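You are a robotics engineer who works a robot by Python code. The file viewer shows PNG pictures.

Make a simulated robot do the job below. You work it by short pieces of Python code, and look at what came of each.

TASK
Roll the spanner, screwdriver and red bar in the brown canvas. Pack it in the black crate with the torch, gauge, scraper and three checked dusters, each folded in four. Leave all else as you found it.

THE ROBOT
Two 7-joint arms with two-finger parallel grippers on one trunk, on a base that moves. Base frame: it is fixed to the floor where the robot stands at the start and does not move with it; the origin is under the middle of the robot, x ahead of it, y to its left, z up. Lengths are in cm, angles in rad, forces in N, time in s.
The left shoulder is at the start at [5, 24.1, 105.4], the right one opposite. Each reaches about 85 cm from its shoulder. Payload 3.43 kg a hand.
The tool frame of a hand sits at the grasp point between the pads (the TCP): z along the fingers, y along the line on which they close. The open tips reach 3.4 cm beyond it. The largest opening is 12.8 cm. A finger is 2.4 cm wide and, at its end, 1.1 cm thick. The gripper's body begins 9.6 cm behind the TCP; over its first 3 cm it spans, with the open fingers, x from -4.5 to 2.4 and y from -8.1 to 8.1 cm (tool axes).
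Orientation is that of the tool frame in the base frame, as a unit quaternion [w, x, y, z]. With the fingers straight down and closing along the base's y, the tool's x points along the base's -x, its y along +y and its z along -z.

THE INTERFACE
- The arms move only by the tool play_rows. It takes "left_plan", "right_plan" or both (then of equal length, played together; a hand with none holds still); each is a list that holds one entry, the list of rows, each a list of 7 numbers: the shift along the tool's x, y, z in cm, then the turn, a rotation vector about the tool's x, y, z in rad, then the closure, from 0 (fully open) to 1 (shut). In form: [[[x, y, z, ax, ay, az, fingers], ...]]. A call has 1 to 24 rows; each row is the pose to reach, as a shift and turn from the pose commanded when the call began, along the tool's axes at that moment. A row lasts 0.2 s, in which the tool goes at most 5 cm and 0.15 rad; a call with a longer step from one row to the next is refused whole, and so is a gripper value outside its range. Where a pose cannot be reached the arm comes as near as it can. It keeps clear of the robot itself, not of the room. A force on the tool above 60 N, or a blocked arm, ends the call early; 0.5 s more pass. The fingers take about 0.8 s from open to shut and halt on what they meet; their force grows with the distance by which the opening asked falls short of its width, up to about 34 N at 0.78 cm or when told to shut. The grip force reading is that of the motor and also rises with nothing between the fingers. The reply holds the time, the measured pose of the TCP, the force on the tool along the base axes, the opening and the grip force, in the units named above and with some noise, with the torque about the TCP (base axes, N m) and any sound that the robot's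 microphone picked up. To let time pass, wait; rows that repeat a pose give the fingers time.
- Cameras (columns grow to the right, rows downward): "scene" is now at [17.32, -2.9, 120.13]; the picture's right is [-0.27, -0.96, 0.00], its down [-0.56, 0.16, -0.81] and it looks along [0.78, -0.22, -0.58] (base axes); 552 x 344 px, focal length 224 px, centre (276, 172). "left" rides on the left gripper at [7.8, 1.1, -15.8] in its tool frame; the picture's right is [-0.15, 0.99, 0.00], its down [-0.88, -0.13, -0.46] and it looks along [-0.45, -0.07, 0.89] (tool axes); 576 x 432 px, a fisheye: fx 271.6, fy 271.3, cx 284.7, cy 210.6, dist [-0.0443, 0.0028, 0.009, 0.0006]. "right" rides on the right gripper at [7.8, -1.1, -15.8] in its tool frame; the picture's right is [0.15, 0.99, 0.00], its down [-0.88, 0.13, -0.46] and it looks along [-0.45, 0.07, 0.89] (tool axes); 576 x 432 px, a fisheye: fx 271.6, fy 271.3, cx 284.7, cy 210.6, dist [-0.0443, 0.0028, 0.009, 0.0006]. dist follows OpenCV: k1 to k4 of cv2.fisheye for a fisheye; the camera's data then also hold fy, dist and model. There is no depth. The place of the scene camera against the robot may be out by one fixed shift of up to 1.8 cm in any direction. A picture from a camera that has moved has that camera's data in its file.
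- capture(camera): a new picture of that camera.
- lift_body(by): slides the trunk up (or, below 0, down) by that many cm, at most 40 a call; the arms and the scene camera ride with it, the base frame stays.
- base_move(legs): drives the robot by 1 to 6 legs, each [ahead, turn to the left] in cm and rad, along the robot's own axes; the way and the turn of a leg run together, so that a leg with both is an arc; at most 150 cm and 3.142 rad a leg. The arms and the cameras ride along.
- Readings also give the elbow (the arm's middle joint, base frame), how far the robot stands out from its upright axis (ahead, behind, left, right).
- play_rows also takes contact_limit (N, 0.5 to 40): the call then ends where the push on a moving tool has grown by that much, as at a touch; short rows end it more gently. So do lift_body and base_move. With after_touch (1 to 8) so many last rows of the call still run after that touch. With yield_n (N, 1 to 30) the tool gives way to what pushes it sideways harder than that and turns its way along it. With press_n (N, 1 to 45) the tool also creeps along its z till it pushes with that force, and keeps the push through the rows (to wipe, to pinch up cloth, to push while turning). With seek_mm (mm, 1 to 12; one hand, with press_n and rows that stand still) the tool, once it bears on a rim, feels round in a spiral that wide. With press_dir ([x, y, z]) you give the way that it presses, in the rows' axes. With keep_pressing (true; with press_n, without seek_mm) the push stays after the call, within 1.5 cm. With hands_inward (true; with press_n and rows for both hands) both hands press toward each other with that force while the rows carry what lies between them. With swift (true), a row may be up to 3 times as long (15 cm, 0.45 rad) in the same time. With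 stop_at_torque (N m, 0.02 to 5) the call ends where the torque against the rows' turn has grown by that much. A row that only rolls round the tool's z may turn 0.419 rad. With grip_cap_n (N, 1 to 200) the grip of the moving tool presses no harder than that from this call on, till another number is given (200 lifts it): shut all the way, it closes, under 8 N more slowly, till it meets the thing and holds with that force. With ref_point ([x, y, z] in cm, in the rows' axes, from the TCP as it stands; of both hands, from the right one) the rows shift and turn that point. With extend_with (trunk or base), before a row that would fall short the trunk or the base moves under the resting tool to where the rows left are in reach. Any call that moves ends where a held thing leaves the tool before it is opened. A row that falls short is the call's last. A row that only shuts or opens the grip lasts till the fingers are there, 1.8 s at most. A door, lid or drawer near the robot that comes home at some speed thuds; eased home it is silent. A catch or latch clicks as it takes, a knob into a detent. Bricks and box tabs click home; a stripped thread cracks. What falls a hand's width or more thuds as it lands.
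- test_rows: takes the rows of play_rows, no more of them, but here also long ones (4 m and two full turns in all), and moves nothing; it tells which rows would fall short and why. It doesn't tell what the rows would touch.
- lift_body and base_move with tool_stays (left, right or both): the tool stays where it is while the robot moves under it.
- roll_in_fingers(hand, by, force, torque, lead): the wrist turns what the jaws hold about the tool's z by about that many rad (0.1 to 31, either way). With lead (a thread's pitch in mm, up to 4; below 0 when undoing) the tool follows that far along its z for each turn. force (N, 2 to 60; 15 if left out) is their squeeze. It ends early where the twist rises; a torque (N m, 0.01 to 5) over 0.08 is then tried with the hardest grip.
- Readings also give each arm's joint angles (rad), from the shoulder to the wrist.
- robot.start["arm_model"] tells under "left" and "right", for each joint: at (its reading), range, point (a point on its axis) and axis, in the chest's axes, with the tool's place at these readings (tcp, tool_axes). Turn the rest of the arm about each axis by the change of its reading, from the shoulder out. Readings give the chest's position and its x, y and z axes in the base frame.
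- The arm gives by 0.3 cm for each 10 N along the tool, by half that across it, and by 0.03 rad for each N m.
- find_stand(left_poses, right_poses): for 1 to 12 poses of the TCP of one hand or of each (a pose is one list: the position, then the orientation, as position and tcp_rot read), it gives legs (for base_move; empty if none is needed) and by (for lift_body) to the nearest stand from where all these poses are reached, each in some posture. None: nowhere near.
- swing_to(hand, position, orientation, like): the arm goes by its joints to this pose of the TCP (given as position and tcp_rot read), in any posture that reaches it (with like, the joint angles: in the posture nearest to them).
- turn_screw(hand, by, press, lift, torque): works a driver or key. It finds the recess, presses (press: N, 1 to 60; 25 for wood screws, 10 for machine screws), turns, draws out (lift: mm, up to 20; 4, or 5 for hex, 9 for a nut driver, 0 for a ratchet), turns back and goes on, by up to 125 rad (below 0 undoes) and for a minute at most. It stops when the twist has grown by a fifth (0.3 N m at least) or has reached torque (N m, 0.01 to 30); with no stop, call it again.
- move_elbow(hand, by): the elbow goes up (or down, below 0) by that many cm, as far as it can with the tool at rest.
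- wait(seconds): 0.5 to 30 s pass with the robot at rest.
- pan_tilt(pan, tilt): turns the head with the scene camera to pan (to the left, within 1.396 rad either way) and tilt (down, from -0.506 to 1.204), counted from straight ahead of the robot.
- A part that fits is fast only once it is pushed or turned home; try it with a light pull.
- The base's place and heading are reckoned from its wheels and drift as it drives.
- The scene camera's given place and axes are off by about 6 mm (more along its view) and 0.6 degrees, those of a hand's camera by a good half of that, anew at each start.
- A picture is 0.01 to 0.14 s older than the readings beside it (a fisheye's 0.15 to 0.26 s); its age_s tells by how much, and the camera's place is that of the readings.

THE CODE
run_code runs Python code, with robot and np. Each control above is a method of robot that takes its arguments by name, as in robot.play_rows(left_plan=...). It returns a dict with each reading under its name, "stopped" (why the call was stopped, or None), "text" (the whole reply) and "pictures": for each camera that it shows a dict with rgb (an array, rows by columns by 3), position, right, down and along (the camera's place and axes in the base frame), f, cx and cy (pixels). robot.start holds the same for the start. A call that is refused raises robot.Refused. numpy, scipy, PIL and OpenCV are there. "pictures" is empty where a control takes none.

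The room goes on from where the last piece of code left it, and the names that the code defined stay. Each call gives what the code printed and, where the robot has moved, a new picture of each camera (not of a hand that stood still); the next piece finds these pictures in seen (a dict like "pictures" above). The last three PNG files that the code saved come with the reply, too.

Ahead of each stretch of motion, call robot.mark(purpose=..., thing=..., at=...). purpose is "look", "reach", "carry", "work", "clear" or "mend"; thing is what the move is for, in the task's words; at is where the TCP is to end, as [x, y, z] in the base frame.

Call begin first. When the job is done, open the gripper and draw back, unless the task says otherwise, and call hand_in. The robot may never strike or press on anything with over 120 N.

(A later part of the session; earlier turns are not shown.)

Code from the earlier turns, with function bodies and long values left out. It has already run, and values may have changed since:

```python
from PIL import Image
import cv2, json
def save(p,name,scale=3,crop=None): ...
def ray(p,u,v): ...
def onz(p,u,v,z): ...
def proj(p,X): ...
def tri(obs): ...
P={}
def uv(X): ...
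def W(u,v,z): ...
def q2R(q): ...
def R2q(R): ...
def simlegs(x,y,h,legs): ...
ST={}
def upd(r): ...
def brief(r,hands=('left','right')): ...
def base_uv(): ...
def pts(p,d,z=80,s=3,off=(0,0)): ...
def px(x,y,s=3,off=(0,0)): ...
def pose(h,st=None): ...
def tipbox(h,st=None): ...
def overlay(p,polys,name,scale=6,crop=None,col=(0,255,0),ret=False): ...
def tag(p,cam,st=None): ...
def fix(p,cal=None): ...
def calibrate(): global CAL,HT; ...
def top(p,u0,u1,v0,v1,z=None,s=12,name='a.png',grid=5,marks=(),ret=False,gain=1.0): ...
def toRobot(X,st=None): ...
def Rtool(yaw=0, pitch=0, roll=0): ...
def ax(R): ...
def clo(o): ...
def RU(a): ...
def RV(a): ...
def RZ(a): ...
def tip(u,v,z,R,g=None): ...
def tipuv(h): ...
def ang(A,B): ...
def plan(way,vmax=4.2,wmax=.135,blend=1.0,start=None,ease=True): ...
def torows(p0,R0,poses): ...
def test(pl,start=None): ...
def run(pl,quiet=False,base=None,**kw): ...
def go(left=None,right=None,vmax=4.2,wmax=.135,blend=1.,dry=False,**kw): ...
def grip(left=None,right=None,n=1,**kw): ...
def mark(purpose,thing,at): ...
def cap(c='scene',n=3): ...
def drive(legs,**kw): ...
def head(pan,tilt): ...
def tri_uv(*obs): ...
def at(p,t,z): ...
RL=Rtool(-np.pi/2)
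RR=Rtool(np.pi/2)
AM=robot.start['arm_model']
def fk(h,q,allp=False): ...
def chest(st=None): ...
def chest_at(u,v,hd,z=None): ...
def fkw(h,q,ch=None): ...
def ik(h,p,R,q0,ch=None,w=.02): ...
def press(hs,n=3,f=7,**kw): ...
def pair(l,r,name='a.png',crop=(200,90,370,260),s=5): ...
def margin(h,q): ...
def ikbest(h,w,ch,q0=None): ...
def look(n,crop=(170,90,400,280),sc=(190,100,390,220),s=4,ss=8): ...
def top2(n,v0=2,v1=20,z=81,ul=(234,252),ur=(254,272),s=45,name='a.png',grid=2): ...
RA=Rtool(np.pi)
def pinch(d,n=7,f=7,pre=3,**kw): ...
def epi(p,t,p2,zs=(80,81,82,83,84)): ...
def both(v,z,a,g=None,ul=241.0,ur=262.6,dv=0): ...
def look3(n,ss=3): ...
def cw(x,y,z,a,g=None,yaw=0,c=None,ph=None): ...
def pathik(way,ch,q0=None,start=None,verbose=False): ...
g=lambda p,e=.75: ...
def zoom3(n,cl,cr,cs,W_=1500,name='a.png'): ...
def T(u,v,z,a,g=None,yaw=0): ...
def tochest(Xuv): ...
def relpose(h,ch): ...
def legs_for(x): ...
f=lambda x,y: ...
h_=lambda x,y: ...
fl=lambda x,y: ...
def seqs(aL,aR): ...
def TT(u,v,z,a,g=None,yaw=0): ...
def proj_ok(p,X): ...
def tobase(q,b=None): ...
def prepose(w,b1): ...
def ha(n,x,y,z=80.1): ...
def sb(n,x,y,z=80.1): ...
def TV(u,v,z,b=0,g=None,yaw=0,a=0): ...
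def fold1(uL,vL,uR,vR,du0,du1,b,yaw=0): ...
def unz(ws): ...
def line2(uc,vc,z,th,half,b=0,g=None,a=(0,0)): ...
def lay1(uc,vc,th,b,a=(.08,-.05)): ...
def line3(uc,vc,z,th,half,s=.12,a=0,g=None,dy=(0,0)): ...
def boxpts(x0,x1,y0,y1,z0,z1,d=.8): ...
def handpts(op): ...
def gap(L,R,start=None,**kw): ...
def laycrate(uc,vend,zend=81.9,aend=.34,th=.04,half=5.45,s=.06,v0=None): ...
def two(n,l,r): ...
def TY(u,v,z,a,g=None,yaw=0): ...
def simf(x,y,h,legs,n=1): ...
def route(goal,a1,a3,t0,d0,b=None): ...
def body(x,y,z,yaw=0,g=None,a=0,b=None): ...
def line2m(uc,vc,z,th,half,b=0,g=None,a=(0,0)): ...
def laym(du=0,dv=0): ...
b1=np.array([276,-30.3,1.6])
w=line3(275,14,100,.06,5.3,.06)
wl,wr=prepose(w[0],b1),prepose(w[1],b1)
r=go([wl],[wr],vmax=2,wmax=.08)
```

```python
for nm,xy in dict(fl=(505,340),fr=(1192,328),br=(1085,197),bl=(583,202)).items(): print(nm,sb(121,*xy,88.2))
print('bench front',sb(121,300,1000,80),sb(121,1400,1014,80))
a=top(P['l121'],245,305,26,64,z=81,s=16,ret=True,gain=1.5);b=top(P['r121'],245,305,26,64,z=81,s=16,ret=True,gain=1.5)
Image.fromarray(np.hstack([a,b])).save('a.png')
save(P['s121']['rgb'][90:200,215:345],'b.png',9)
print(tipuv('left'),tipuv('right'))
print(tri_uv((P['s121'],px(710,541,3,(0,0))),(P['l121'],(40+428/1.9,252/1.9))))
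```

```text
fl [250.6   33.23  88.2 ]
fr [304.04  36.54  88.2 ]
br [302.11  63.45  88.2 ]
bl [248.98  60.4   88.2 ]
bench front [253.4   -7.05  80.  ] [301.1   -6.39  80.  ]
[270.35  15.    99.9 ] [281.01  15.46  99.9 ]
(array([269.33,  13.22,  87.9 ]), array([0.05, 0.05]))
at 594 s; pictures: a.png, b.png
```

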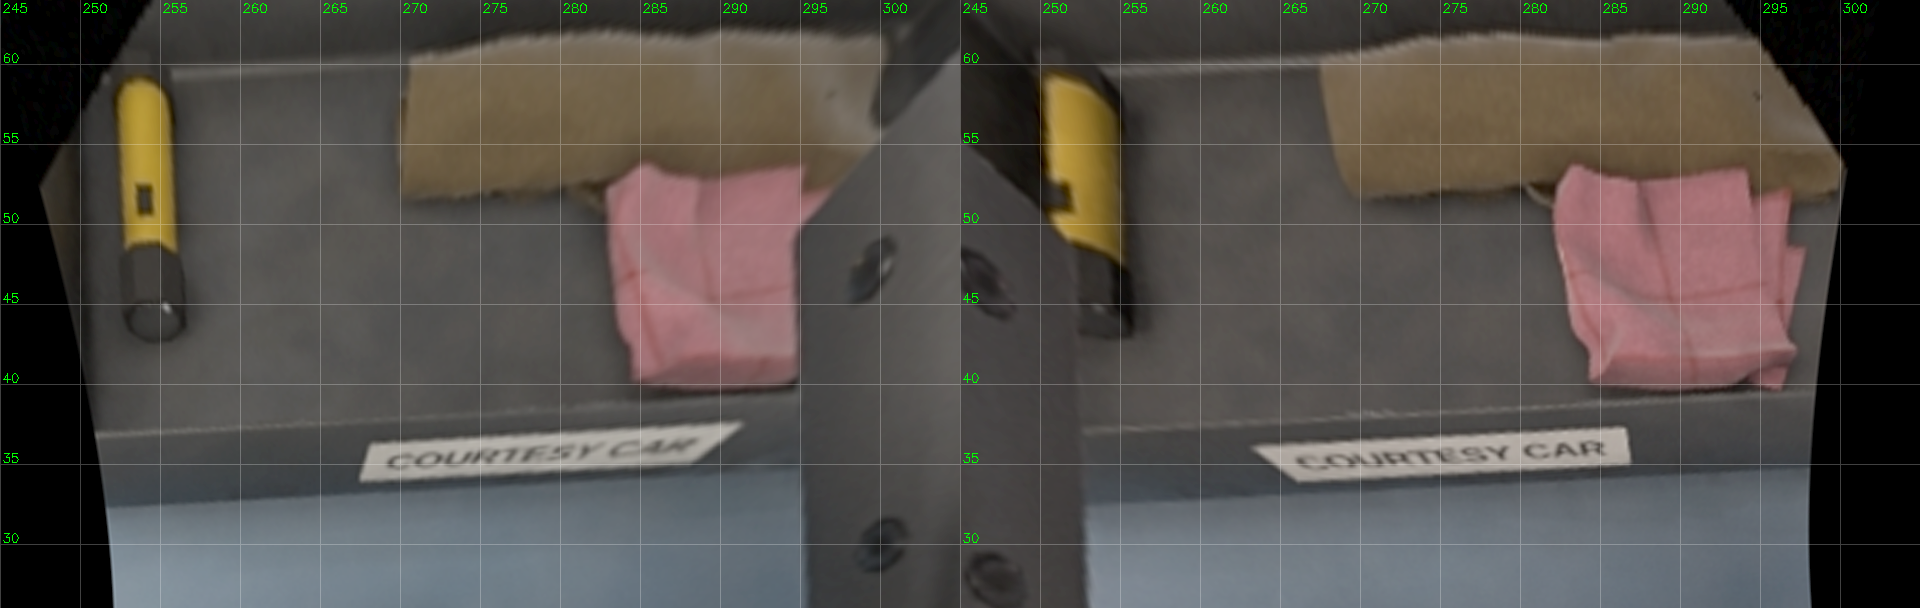

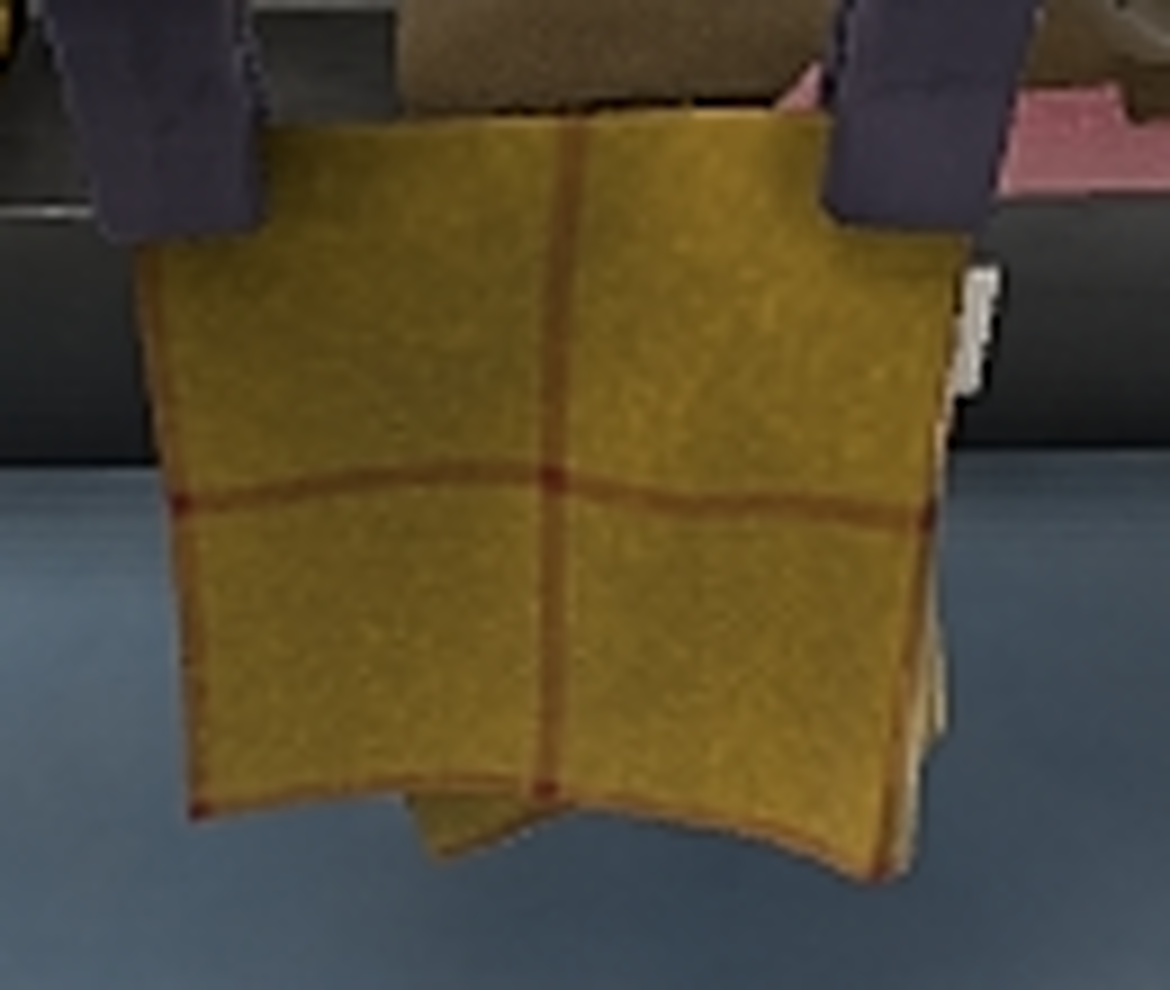

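```python
def line4(uc,vc,z,psi,phi,half,s,a,g=None):
    d=np.array([np.cos(psi)*np.cos(phi),np.sin(psi)*np.cos(phi),np.sin(phi)])*half;R0=RZ(psi)@RV(-phi)@RU(a)
    return tip(uc-d[0],vc-d[1],z-d[2],R0@RV(-s)@RL,g),tip(uc+d[0],vc+d[1],z+d[2],R0@RV(s)@RR,g)
upY=[line4(273.5,26,104,.28,.35,5.3,.06,.25),line4(271,39,104.5,.5,.55,5.3,.06,.68),line4(269.4,50.6,98.5,.555,.52,5.3,.06,.98)]
dnY=[line4(269.6,50.6,95.3,.555,.5,5.3,.06,.95),line4(272.5,46,89.4,.5,.44,5.3,.06,.62),line4(274.8,42.4,84.9,.33,.26,5.3,.06,.38),line4(276,40.5,81.9,.06,0,5.3,.06,.26)]
L,R_=unz(upY+dnY)
print(gap(L,R_));go(L,R_,dry=True)
print(pathik({'left':L,'right':R_},chest_at(*base_uv())))
print(ST['chest position'])
```

```text
[3.1 3.  3.  3.  3.1 3.  3.  3.  3.1 3.1 3.1 3.1 3.1 3.1 3.1 3.1 3.  3.  3.  2.9 3.  3.1 3.1]
23 rows; left hand would fall short: row 8, 9, 10, 11, 12, 13, 14, 15, 16, 17 (row 8: joint 3, 7 at its end (1 is at the shoulder); short by 1.6 cm and 0.087 rad; another posture of the arm reaches the last pose; with extend_with the robot looks for a place from which the rows are in reach)
{'left': (np.float64(6.84), 11, array([0.32, 0.27, 0.02, 0.48, 1.57, 0.35, 0.02]), array([ 1.8 , -0.13, -2.3 ,  0.52, -0.88,  1.18,  2.13])), 'right': (np.float64(0.0), 17, array([0.53, 0.24, 0.32, 0.43, 1.46, 0.43, 0.56]), array([ 1.78, -0.02, -2.14,  0.59, -1.04,  1.19,  2.05]))}
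[249.74, -121.22, 105.09]
at 594 s; pictures: scene
```

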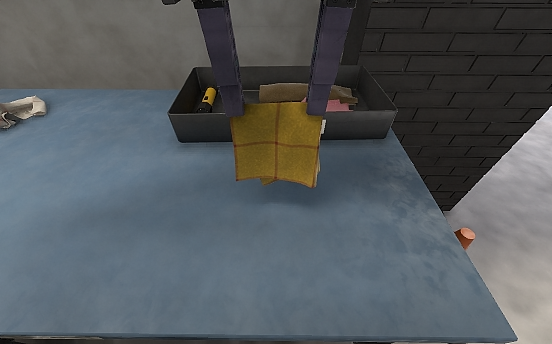

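```python
def line4(uc,vc,z,psi,phi,half,s,a,g=None,kl=(1,1,1)):
    d=np.array([np.cos(psi)*np.cos(phi),np.sin(psi)*np.cos(phi),np.sin(phi)])*half;R0=RZ(psi)@RV(-phi)@RU(a)
    R1=RZ(.06+(psi-.06)*kl[0])@RV(-phi*kl[1])@RU(.26+(a-.26)*kl[2])
    return tip(uc-d[0],vc-d[1],z-d[2],R1@RV(-s)@RL,g),tip(uc+d[0],vc+d[1],z+d[2],R0@RV(s)@RR,g)
def mk(kl):
    up=[line4(273.5,26,104,.28,.35,5.3,.06,.25,kl=kl),line4(271,39,104.5,.5,.55,5.3,.06,.68,kl=kl),line4(269.4,50.6,98.5,.555,.52,5.3,.06,.98,kl=kl)]
    dn=[line4(269.6,50.6,95.3,.555,.5,5.3,.06,.95,kl=kl),line4(272.5,46,89.4,.5,.44,5.3,.06,.62,kl=kl),line4(274.8,42.4,84.9,.33,.26,5.3,.06,.38,kl=kl),line4(276,40.5,81.9,.06,0,5.3,.06,.26,kl=kl)]
    return up,dn
ch=chest_at(*base_uv())
for kl in((.5,1,1),(.5,.6,.8),(.3,.6,.8),(.3,1,.8),(.2,.5,.8),(0,1,.8),(.6,.3,.8),(.4,.8,.6)):
    up,dn=mk(kl);L,R_=unz(up+dn)
    print(kl,gap(L,R_).min(),pathik({'left':L},ch)['left'])
print(AM['left']['range'])
```

```text
(0.5, 1, 1) 3.1 (np.float64(0.0), 6, array([0.87, 0.3 , 0.93, 0.48, 0.14, 0.36, 0.02]), array([ 1.49, -0.1 , -1.04,  0.52, -2.18,  1.5 ,  2.14]))
(0.5, 0.6, 0.8) 0.3 (np.float64(0.0), 7, array([0.86, 0.34, 0.84, 0.48, 0.73, 0.35, 0.02]), array([ 1.61, -0.06, -1.52,  0.52, -1.7 ,  1.38,  2.19]))
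(0.3, 0.6, 0.8) 0.5 (np.float64(0.0), 14, array([0.86, 0.33, 0.75, 0.48, 0.95, 0.35, 0.07]), array([ 1.66, -0.07, -1.73,  0.52, -1.49,  1.32,  2.19]))
(0.3, 1, 0.8) 3.1 (np.float64(0.0), 8, array([0.87, 0.34, 0.89, 0.48, 0.78, 0.36, 0.02]), array([ 1.62, -0.06, -1.57,  0.52, -1.65,  1.37,  2.19]))
(0.2, 0.5, 0.8) 0.1 (np.float64(0.0), 14, array([0.86, 0.33, 0.75, 0.48, 0.98, 0.35, 0.18]), array([ 1.66, -0.07, -1.73,  0.52, -1.49,  1.32,  2.19]))
(0, 1, 0.8) 3.1 (np.float64(0.0), 16, array([0.87, 0.33, 0.83, 0.48, 1.08, 0.36, 0.24]), array([ 1.67, -0.07, -1.74,  0.52, -1.48,  1.32,  2.19]))
(0.6, 0.3, 0.8) 0.0 (np.float64(0.0), 14, array([0.84, 0.34, 0.68, 0.48, 0.94, 0.34, 0.02]), array([ 1.66, -0.07, -1.7 ,  0.52, -1.51,  1.33,  2.19]))
(0.4, 0.8, 0.6) 2.1 (np.float64(0.0), 15, array([0.86, 0.33, 0.82, 0.48, 1.15, 0.35, 0.18]), array([ 1.67, -0.07, -1.75,  0.52, -1.47,  1.32,  2.19]))
[[-1.15192, 2.96706], [-0.40143, 2.56563], [-2.56563, 2.56563], [0.03491, 2.51327], [-2.86234, 2.86234], [-2.00713, 2.00713], [-3.00197, 3.00197]]
at 594 s; pictures: none, as the robot has not moved
```

```python
upY,dnY=mk((.38,.9,.62));L,R_=unz(upY+dnY)
print(gap(L,R_).min());r=go(L,R_,dry=True)
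if 'every row' in r['text']:
    mark('carry','yellow checked duster',W(276,39.6,85.2))
    L,R_=unz(upY);go(L,R_,vmax=2.4,wmax=.1)
    look3(122)
```

```text
2.8
23 rows; every row is in reach
t=597.9 stop=None
  left joints allow a turn about the tool's z of: [5.76, -0.175]
  right joints allow a turn about the tool's z of: [1.396, -4.538]
 left tip=[265.52  48.17  95.89] err=[ 0.03 -0.01  0.02]/0.002 F=[ 1.12 -1.62  2.1 ] open=0.24 grip=27.1 q=[ 1.8   0.38 -1.72  1.1  -1.75  0.83  2.81]
 right tip=[273.39  53.01 101.16] err=[ 0.07 -0.02  0.02]/0.004 F=[-1.31 -0.79  0.  ] open=0.32 grip=31.9 q=[ 1.94 -0.07 -2.17  0.67 -1.39  0.57  1.62]
at 599 s; pictures: scene, right, left, b.png, a.png
```

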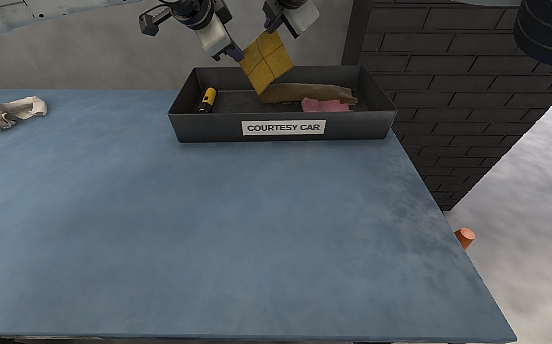

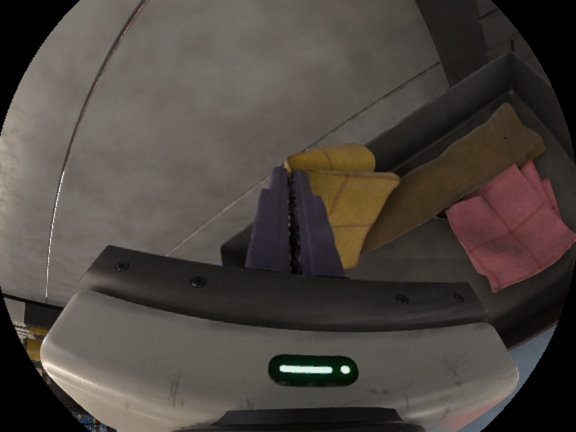

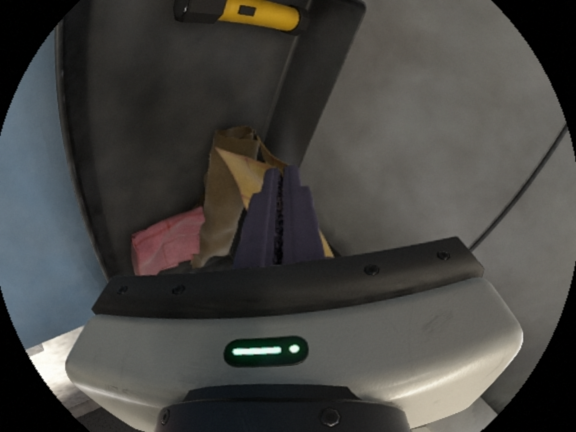

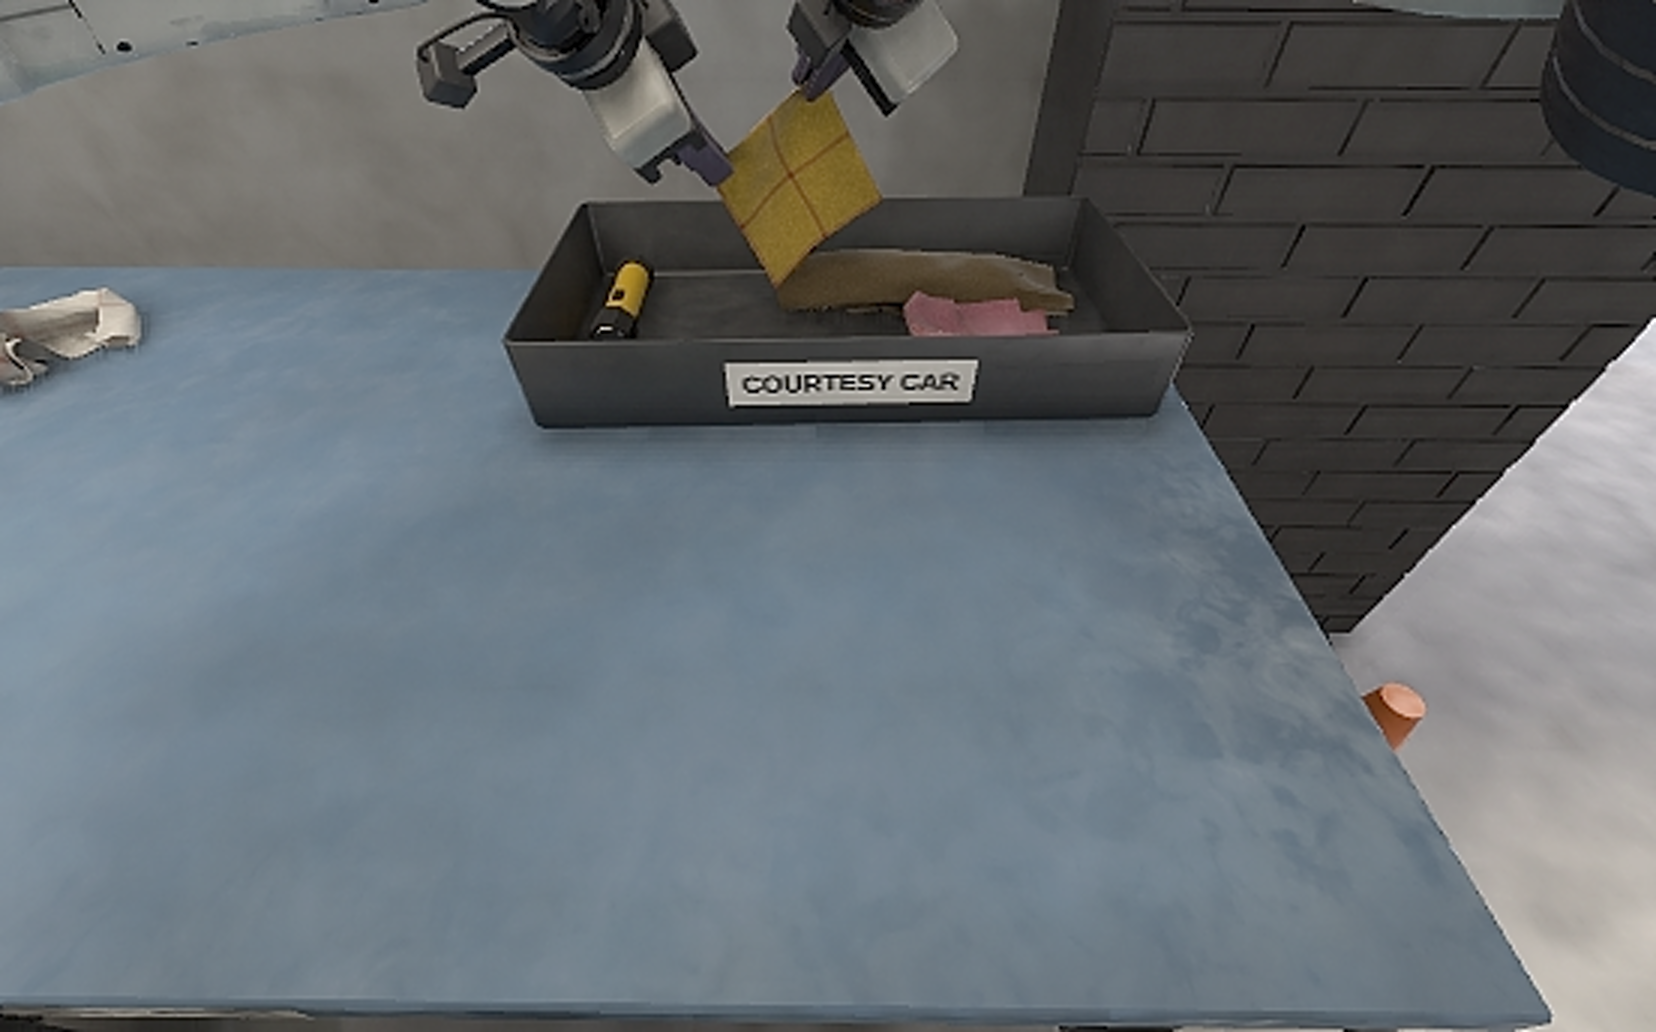

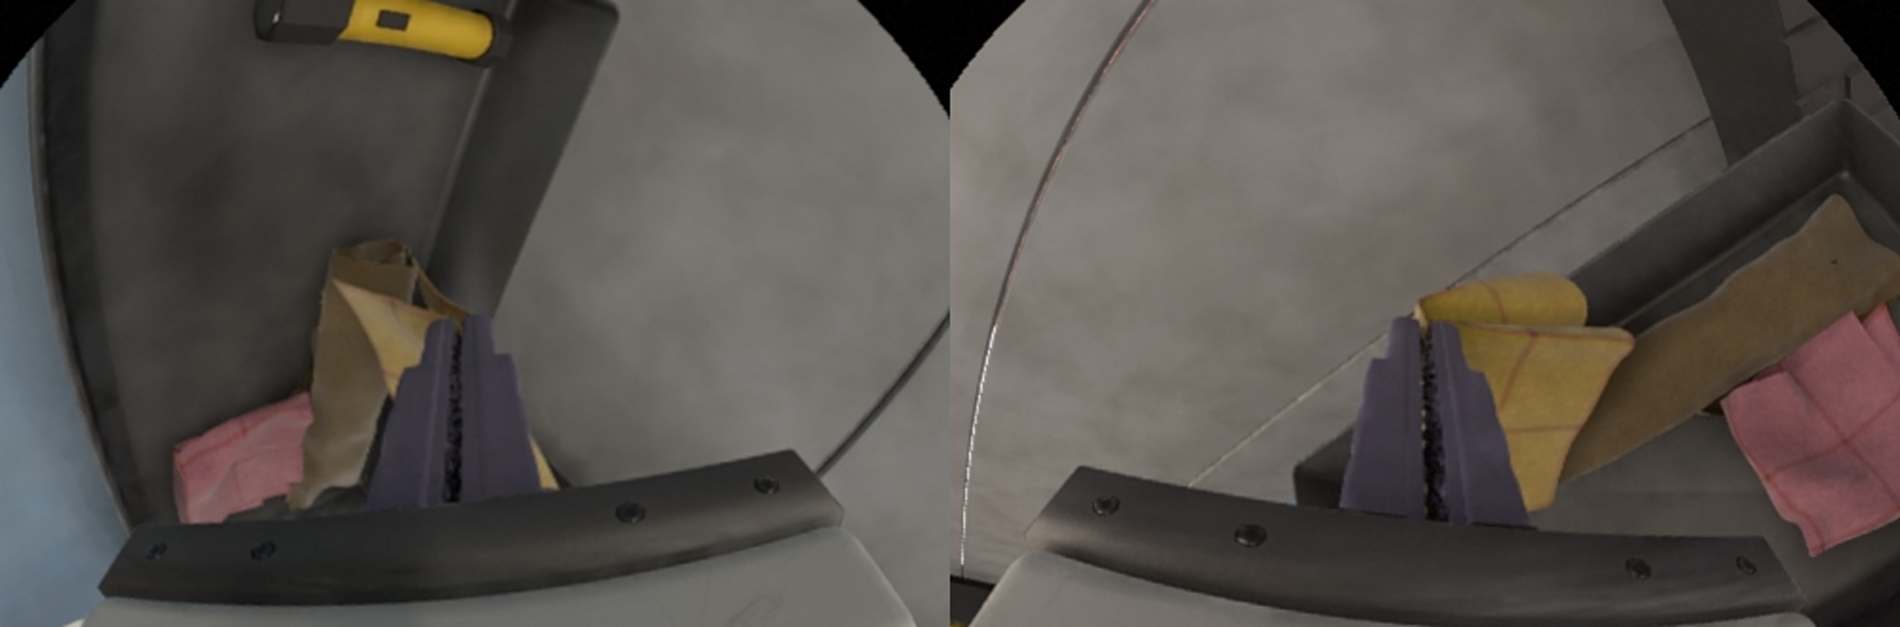

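```python
print(tri_uv((P['s122'],px(778,288,3,(0,0))),(P['l122'],(40+335/1.9,280/1.9))))
print(tri_uv((P['s122'],px(882,200,3,(0,0))),(P['r122'],(40+(1634-950)/1.9,335/1.9))))
a=cv2.resize(P['s122']['rgb'][20:120,225:325],None,fx=7,fy=7,interpolation=cv2.INTER_CUBIC)
b=cv2.resize(P['l122']['rgb'][110:285,190:365],None,fx=4,fy=4,interpolation=cv2.INTER_CUBIC)
c=cv2.resize(P['r122']['rgb'][120:295,250:425],None,fx=4,fy=4,interpolation=cv2.INTER_CUBIC)
Image.fromarray(np.clip(255*(np.hstack([a,b,c])/255.)**.7,0,255).astype(np.uint8)).save('a.png')
```

```text
(array([270.06,  50.24,  84.17]), array([0.02, 0.02]))
(array([279.92,  54.15,  91.17]), array([0.04, 0.04]))
at 599 s; pictures: none, as the robot has not moved
```

View a.png

```text
The path a.png is not an absolute path, it should start with `/`. Maybe you meant /a.png?
```

```python
import os
Image.fromarray(np.clip(255*(np.hstack([a,b,c])/255.)**.7,0,255).astype(np.uint8)).save('c.png')
print(os.getcwd(),a.shape,b.shape,c.shape)
```

```text
/workdir/runs/start0 (700, 700, 3) (700, 700, 3) (700, 700, 3)
at 599 s; pictures: none, as the robot has not moved
```

```python
Image.fromarray(np.clip(255*(np.hstack([a,b,c])/255.)**.7,0,255).astype(np.uint8)).resize((1800,600)).save('a.png')
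```

```text
at 599 s; pictures: a.png
```

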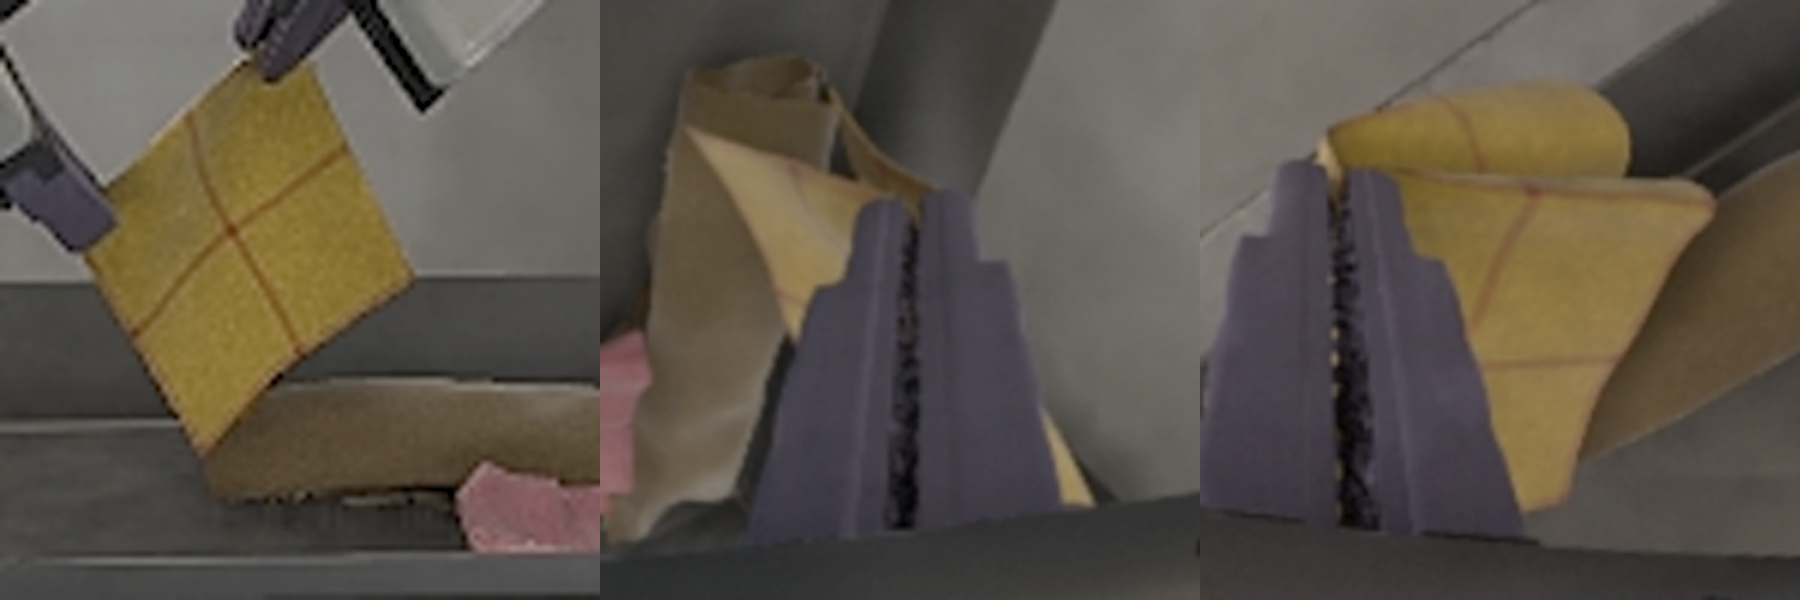

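```python
kl=(.38,.9,.62)
dnY=[line4(268.8,52,96.6,.555,.52,5.3,.06,1.0,kl=kl),line4(271.8,47.2,91.2,.52,.46,5.3,.06,.7,kl=kl),line4(274.7,42.6,85.4,.33,.26,5.3,.06,.4,kl=kl),line4(276,40.3,81.9,.06,0,5.3,.06,.27,kl=kl)]
L,R_=unz(dnY);print(gap(L,R_).min());r=go(L,R_,dry=True)
if 'every row' in r['text']:
    go(L,R_,vmax=1.5,wmax=.08,blend=.6)
    look3(123)
```

```text
3.1
11 rows; every row is in reach
t=602.8 stop=None
  left joints allow a turn about the tool's z of: [5.061, -0.698]
  right joints allow a turn about the tool's z of: [0.873, -5.061]
 left tip=[270.65  39.93  81.87] err=[-0.04 -0.04 -0.02]/0.005 F=[ 1.32 -1.01  0.9 ] open=0.24 grip=27.7 q=[ 1.66 -0.06 -1.74  0.52 -1.49  1.32  2.2 ]
 right tip=[281.21  40.63  81.94] err=[-0.08  0.02  0.04]/0.004 F=[-2.19 -1.    2.9 ] open=0.32 grip=31.1 q=[ 1.75 -0.04 -2.08  0.54 -1.1   1.21  2.04]
at 603 s; pictures: scene, right, left, b.png, a.png
```

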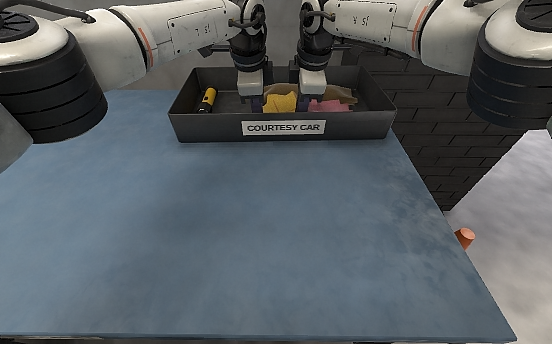

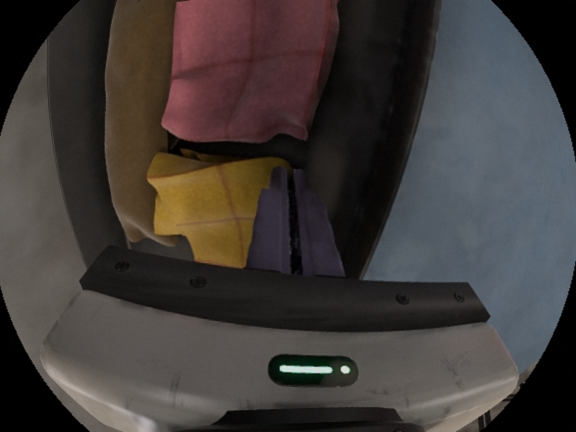

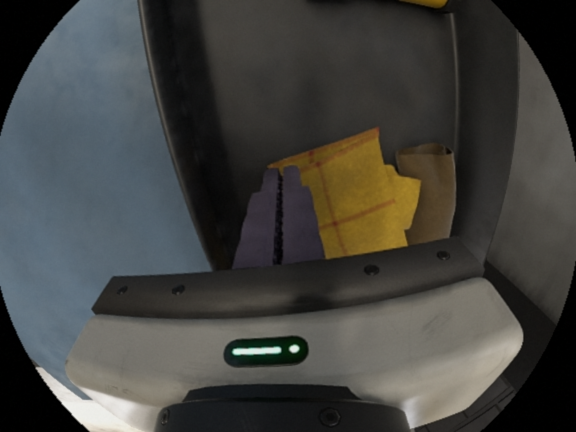

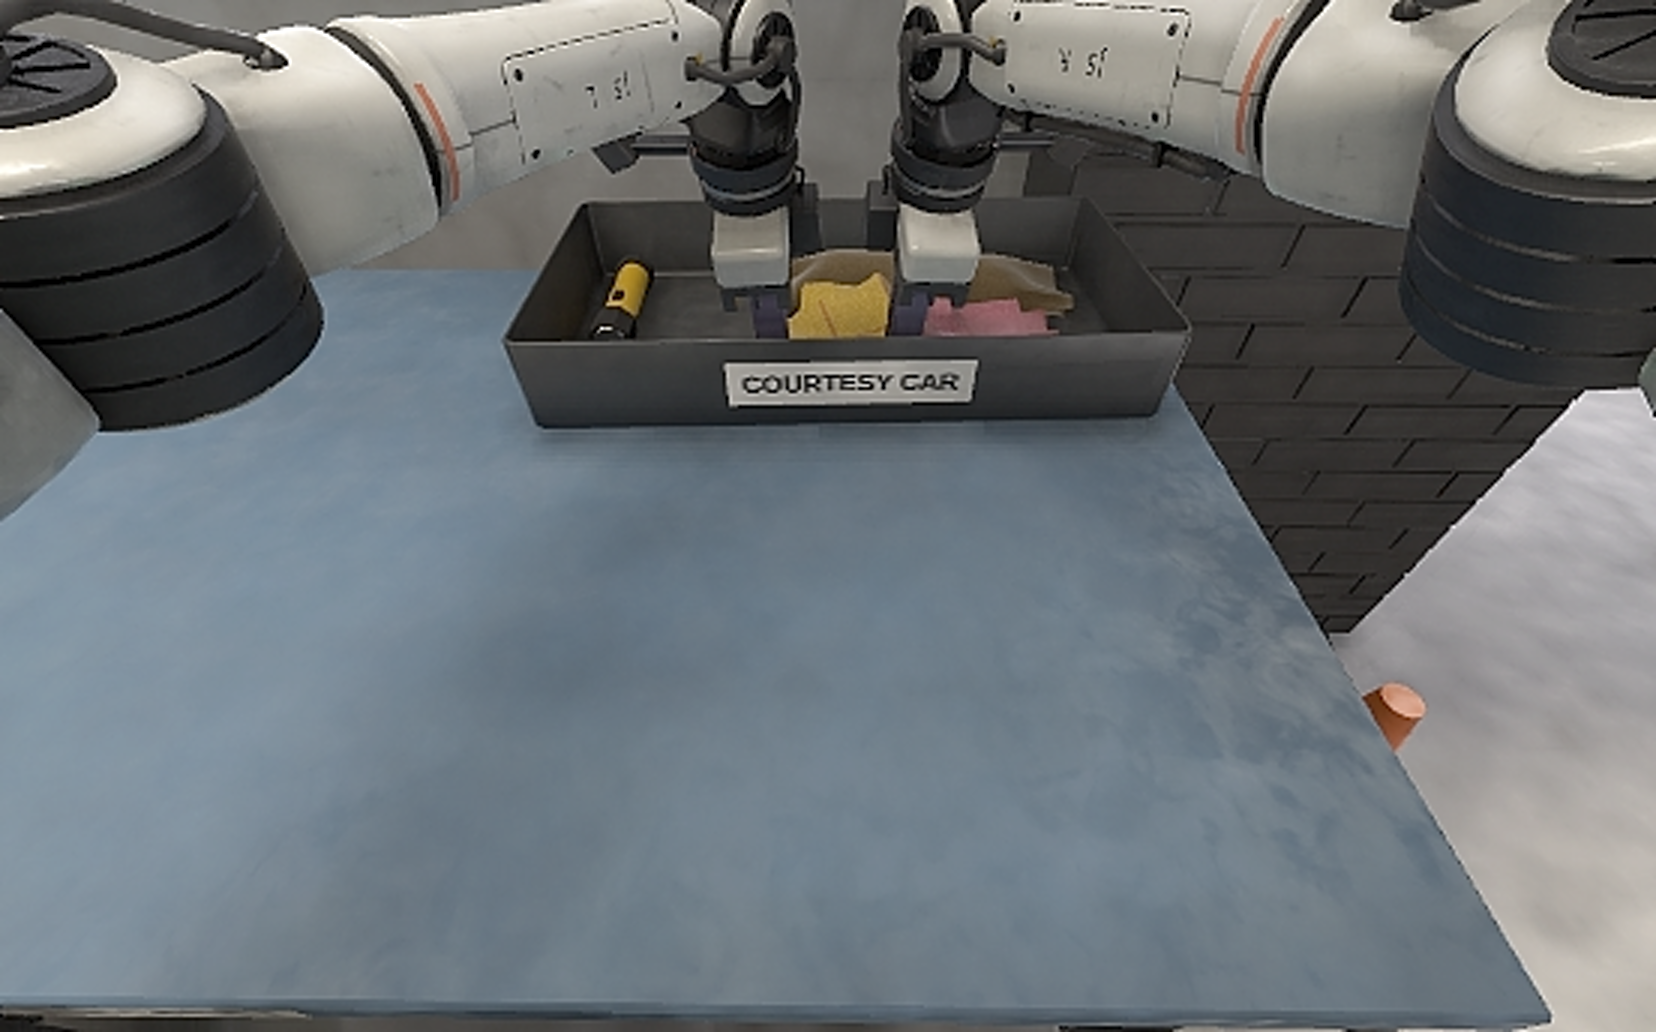

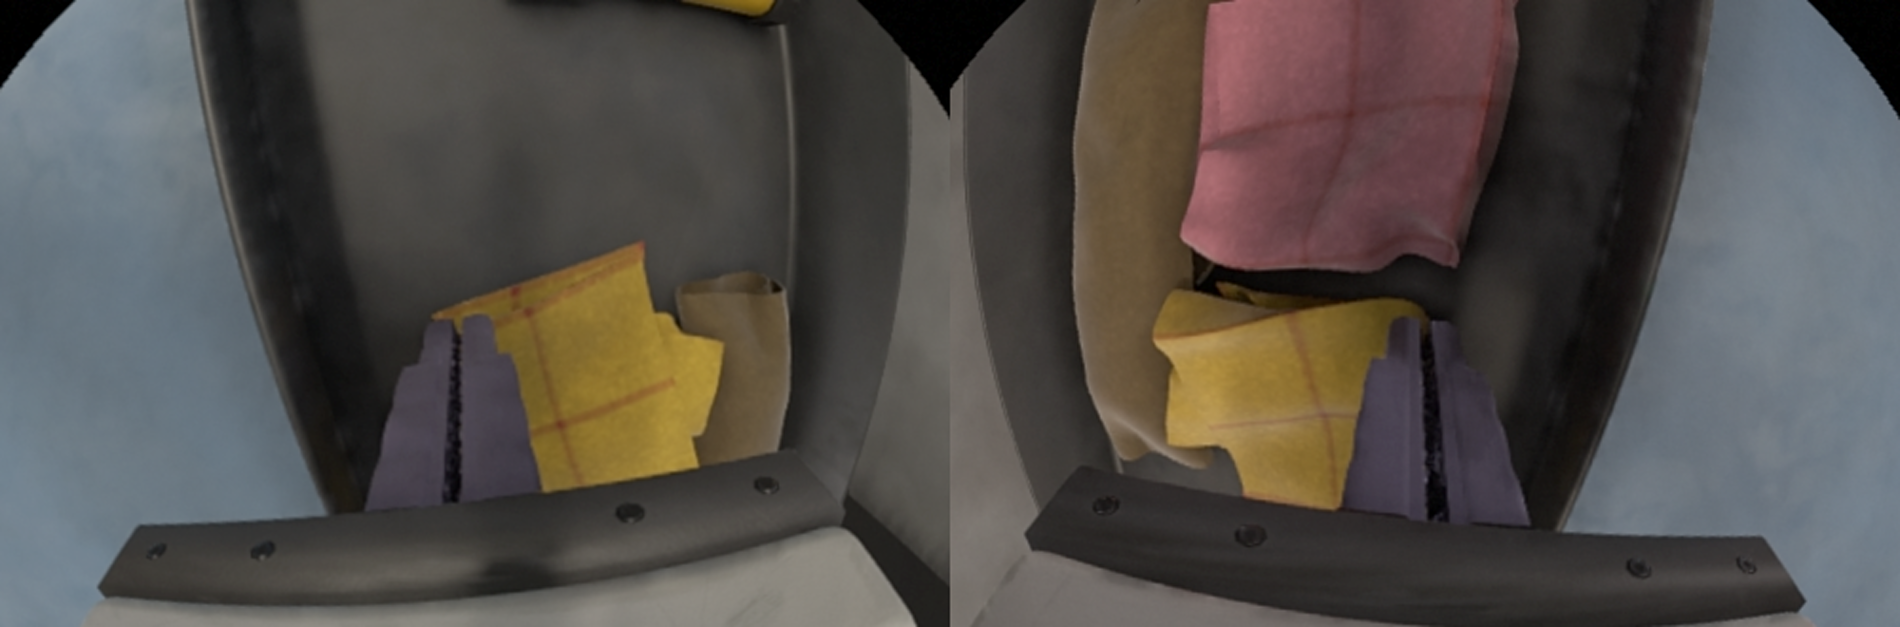

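```python
a=top(P['l123'],261,287,35,59,z=81.5,s=36,grid=2,ret=True,gain=1.3);b=top(P['r123'],261,287,35,59,z=81.5,s=36,grid=2,ret=True,gain=1.3)
Image.fromarray(np.hstack([a,b])).save('a.png')
print(two(123,(723,343),(1170,443)), two(123,(645,258),(1243,495)))
print(ha(123,643,241,80.7))
```

```text
(array([272.31,  52.56,  83.42]), array([0.05, 0.05])) (array([268.34,  49.16,  81.15]), array([0.01, 0.01]))
[267.63  49.36  80.7 ]
at 603 s; pictures: a.png
```

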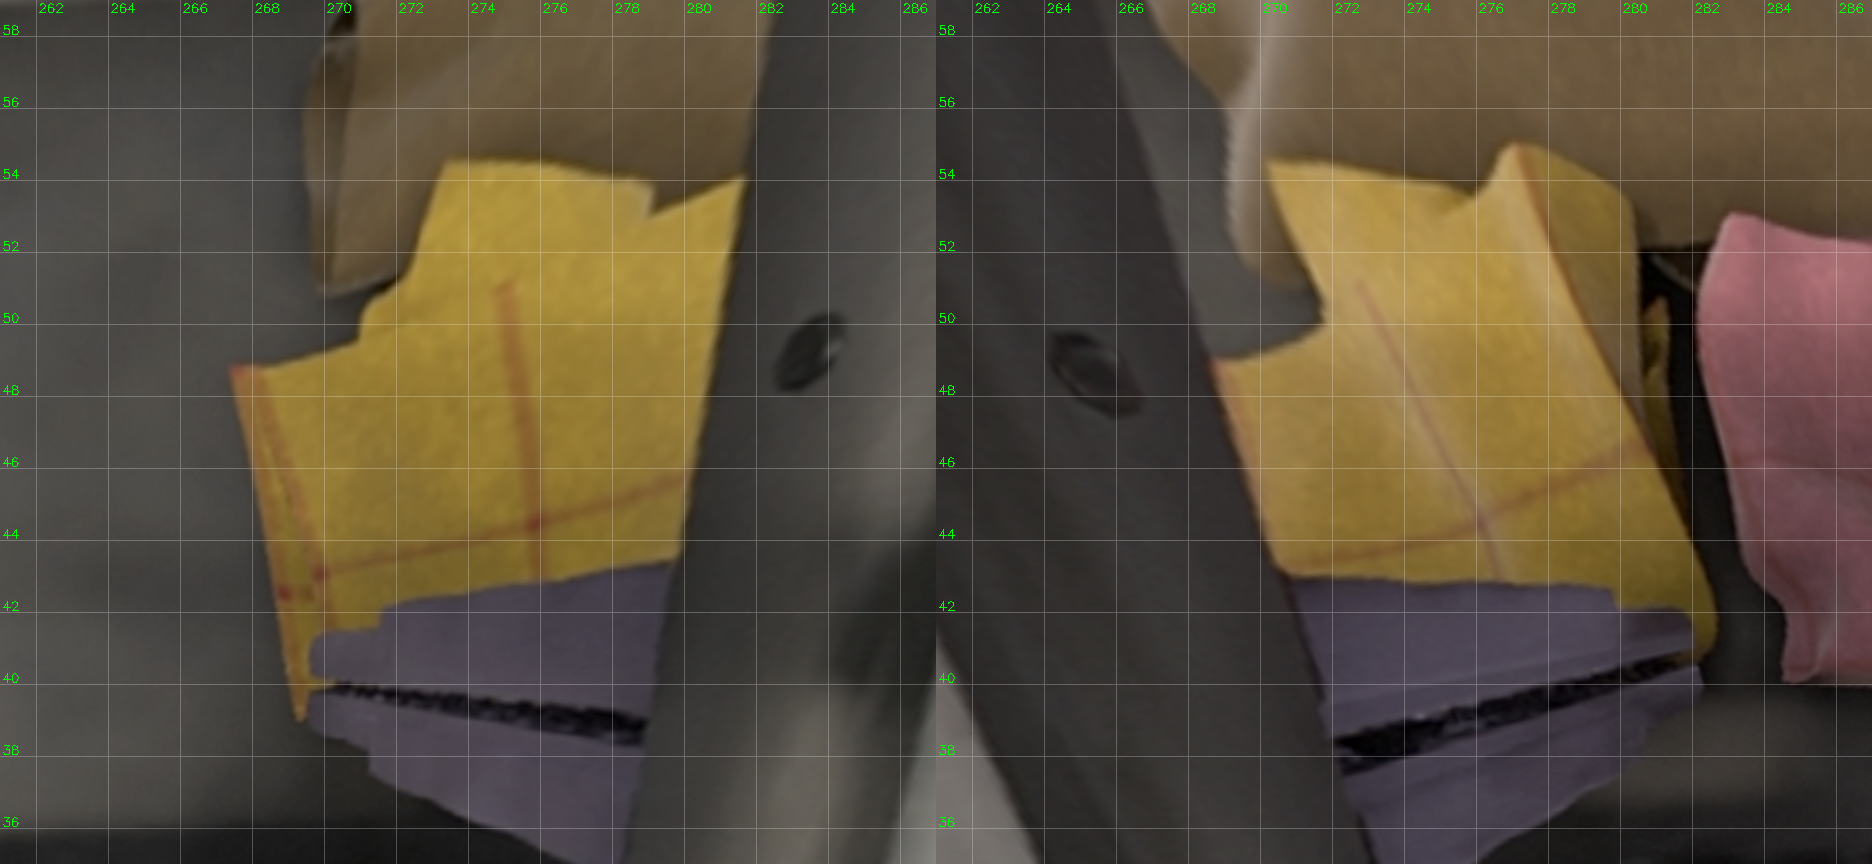

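```python
ch=chest_at(*base_uv())
res=[]
for uc in(276,283,290):
  for psi in(-.3,0,.3):
    for a_ in(.3,.55,.8):
        ws=[line4(276,43,88,.06,.05,5.3,.06,.4),line4(276,42,100,.06,.25,5.3,.06,.6),line4((276+uc)/2,32,104,psi/2,.55,5.3,.06,a_),line4(uc,22,103,psi,.9,5.3,.06,a_)]
        L,R_=unz(ws);o=pathik({'left':L,'right':R_},ch)
        print(uc,psi,a_,[(o[h][0],o[h][2].min(),int(o[h][2].argmin()),o[h][3]) for h in o])
```

```text
276 -0.3 0.3 [(np.float64(0.0), np.float64(0.38), 1, array([ 1.54,  0.75, -1.26,  1.54, -0.92,  1.12,  2.12])), (np.float64(4.19), np.float64(0.02), 1, array([ 2.38, -0.38, -2.22,  0.86, -1.05,  1.99,  2.48]))]
276 -0.3 0.55 [(np.float64(0.0), np.float64(0.38), 1, array([ 1.57,  0.91, -1.35,  1.85, -1.13,  0.77,  2.33])), (np.float64(1.4), np.float64(0.02), 1, array([ 2.38, -0.38, -2.11,  0.99, -1.26,  1.99,  2.53]))]
276 -0.3 0.8 [(np.float64(0.0), np.float64(0.1), 6, array([ 1.67,  1.  , -1.54,  2.11, -1.69,  0.48,  2.88])), (np.float64(0.0), np.float64(0.02), 1, array([ 2.52, -0.38, -2.14,  1.25, -1.28,  1.82,  2.62]))]
276 0 0.3 [(np.float64(0.0), np.float64(0.38), 1, array([ 1.64,  0.9 , -1.38,  1.89, -1.19,  0.82,  2.61])), (np.float64(0.83), np.float64(0.02), 1, array([ 2.35, -0.38, -2.11,  0.89, -1.24,  1.99,  2.3 ]))]
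276 0 0.55 [(np.float64(0.0), np.float64(0.02), 6, array([ 1.03,  0.71, -0.67,  2.14, -1.91,  1.18,  2.98])), (np.float64(0.0), np.float64(0.08), 1, array([ 2.54, -0.32, -2.15,  1.24, -1.21,  1.74,  2.42]))]
276 0 0.8 [(np.float64(0.0), np.float64(0.02), 6, array([ 0.74,  0.38, -0.45,  2.34, -2.44,  1.47,  2.98])), (np.float64(0.0), np.float64(0.17), 1, array([ 2.68, -0.23, -2.13,  1.59, -1.34,  1.53,  2.59]))]
276 0.3 0.3 [(np.float64(0.0), np.float64(0.02), 6, array([ 2.64,  0.61, -2.54,  2.15, -0.97,  0.07,  2.98])), (np.float64(0.0), np.float64(0.12), 1, array([ 2.49, -0.29, -2.12,  1.17, -1.22,  1.76,  2.21]))]
276 0.3 0.55 [(np.float64(0.0), np.float64(0.02), 6, array([ 0.74,  0.09, -0.35,  2.33, -2.59,  1.83,  2.98])), (np.float64(0.0), np.float64(0.25), 1, array([ 2.63, -0.15, -2.1 ,  1.55, -1.32,  1.51,  2.36]))]
276 0.3 0.8 [(np.float64(2.01), np.float64(0.02), 4, array([ 0.69,  0.09, -0.47,  2.41, -2.84,  1.79,  2.98])), (np.float64(0.0), np.float64(0.23), 0, array([ 2.73, -0.04, -2.12,  1.86, -1.52,  1.29,  2.54]))]
283 -0.3 0.3 [(np.float64(0.0), np.float64(0.38), 1, array([ 1.55,  0.59, -1.28,  1.53, -1.01,  1.03,  2.24])), (np.float64(0.71), np.float64(0.02), 1, array([ 2.41, -0.38, -2.46,  0.87, -0.93,  1.99,  2.36]))]
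283 -0.3 0.55 [(np.float64(0.0), np.float64(0.38), 1, array([ 1.61,  0.73, -1.41,  1.84, -1.3 ,  0.69,  2.55])), (np.float64(0.0), np.float64(0.12), 5, array([ 2.49, -0.27, -2.25,  1.2 , -1.15,  1.88,  2.53]))]
283 -0.3 0.8 [(np.float64(0.0), np.float64(0.02), 6, array([ 1.17,  0.66, -0.96,  2.08, -2.04,  0.9 ,  2.98])), (np.float64(0.0), np.float64(0.18), 1, array([ 2.64, -0.22, -2.22,  1.54, -1.25,  1.69,  2.67]))]
283 0 0.3 [(np.float64(0.0), np.float64(0.18), 6, array([ 1.68,  0.72, -1.43,  1.86, -1.35,  0.76,  2.82])), (np.float64(0.0), np.float64(0.11), 5, array([ 2.45, -0.21, -2.2 ,  1.16, -1.18,  1.89,  2.34]))]
283 0 0.55 [(np.float64(0.0), np.float64(0.02), 6, array([ 0.94,  0.31, -0.57,  2.1 , -2.2 ,  1.43,  2.98])), (np.float64(0.0), np.float64(0.27), 1, array([ 2.61, -0.13, -2.19,  1.51, -1.25,  1.66,  2.47]))]
283 0 0.8 [(np.float64(0.0), np.float64(0.02), 6, array([ 0.76,  0.13, -0.58,  2.26, -2.68,  1.55,  2.98])), (np.float64(0.0), np.float64(0.23), 0, array([ 2.74, -0.05, -2.19,  1.82, -1.4 ,  1.46,  2.62]))]
283 0.3 0.3 [(np.float64(0.0), np.float64(0.02), 6, array([ 2.66,  0.3 , -2.52,  2.1 , -0.73, -0.09,  2.98])), (np.float64(0.0), np.float64(0.25), 1, array([ 2.56, -0.08, -2.15,  1.45, -1.26,  1.68,  2.25]))]
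283 0.3 0.55 [(np.float64(0.0), np.float64(0.02), 6, array([ 0.75, -0.11, -0.51,  2.24, -2.83,  1.82,  2.98])), (np.float64(0.0), np.float64(0.28), 0, array([ 2.69,  0.04, -2.16,  1.77, -1.39,  1.45,  2.38]))]
283 0.3 0.8 [(np.float64(4.34), np.float64(0.02), 4, array([ 0.75, -0.01, -0.57,  2.27, -2.84,  1.75,  2.98])), (np.float64(0.0), np.float64(0.18), 0, array([ 2.79,  0.15, -2.19,  2.05, -1.61,  1.25,  2.54]))]
290 -0.3 0.3 [(np.float64(0.0), np.float64(0.38), 1, array([ 1.57,  0.41, -1.31,  1.46, -1.1 ,  0.96,  2.34])), (np.float64(0.0), np.float64(0.02), 5, array([ 2.42, -0.15, -2.34,  1.11, -1.1 ,  1.99,  2.43]))]
290 -0.3 0.55 [(np.float64(0.0), np.float64(0.25), 6, array([ 1.65,  0.53, -1.45,  1.77, -1.46,  0.64,  2.75])), (np.float64(0.0), np.float64(0.21), 5, array([ 2.57, -0.08, -2.29,  1.45, -1.19,  1.79,  2.56]))]
290 -0.3 0.8 [(np.float64(0.0), np.float64(0.02), 6, array([ 1.06,  0.33, -0.86,  2.  , -2.27,  1.1 ,  2.98])), (np.float64(0.0), np.float64(0.26), 0, array([ 2.7 , -0.04, -2.29,  1.76, -1.31,  1.61,  2.69]))]
290 0 0.3 [(np.float64(0.0), np.float64(0.02), 6, array([ 1.83,  0.52, -1.62,  1.79, -1.38,  0.61,  2.98])), (np.float64(0.0), np.float64(0.2), 5, array([ 2.53, -0.02, -2.25,  1.4 , -1.21,  1.81,  2.35]))]
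290 0 0.55 [(np.float64(0.0), np.float64(0.02), 6, array([ 0.93,  0.06, -0.63,  2.  , -2.42,  1.5 ,  2.98])), (np.float64(0.0), np.float64(0.29), 0, array([ 2.67,  0.06, -2.25,  1.72, -1.31,  1.59,  2.47]))]
290 0 0.8 [(np.float64(0.41), np.float64(0.02), 4, array([ 0.78, -0.06, -0.69,  2.12, -2.84,  1.54,  2.98])), (np.float64(0.0), np.float64(0.17), 0, array([ 2.79,  0.13, -2.28,  2.01, -1.5 ,  1.4 ,  2.62]))]
290 0.3 0.3 [(np.float64(0.0), np.float64(0.02), 6, array([ 2.66,  0.06, -2.46,  1.99, -0.53, -0.14,  2.98])), (np.float64(0.0), np.float64(0.35), 0, array([ 2.62,  0.11, -2.21,  1.65, -1.32,  1.62,  2.24]))]
290 0.3 0.55 [(np.float64(1.93), np.float64(0.02), 4, array([ 0.79, -0.21, -0.59,  2.08, -2.84,  1.74,  2.98])), (np.float64(0.0), np.float64(0.23), 0, array([ 2.74,  0.23, -2.23,  1.94, -1.47,  1.4 ,  2.35]))]
290 0.3 0.8 [(np.float64(6.35), np.float64(0.02), 4, array([ 0.82, -0.12, -0.65,  2.1 , -2.84,  1.68,  2.98])), (np.float64(0.0), np.float64(0.12), 0, array([ 2.84,  0.36, -2.3 ,  2.2 , -1.71,  1.21,  2.49]))]
at 603 s; pictures: none, as the robot has not moved
```

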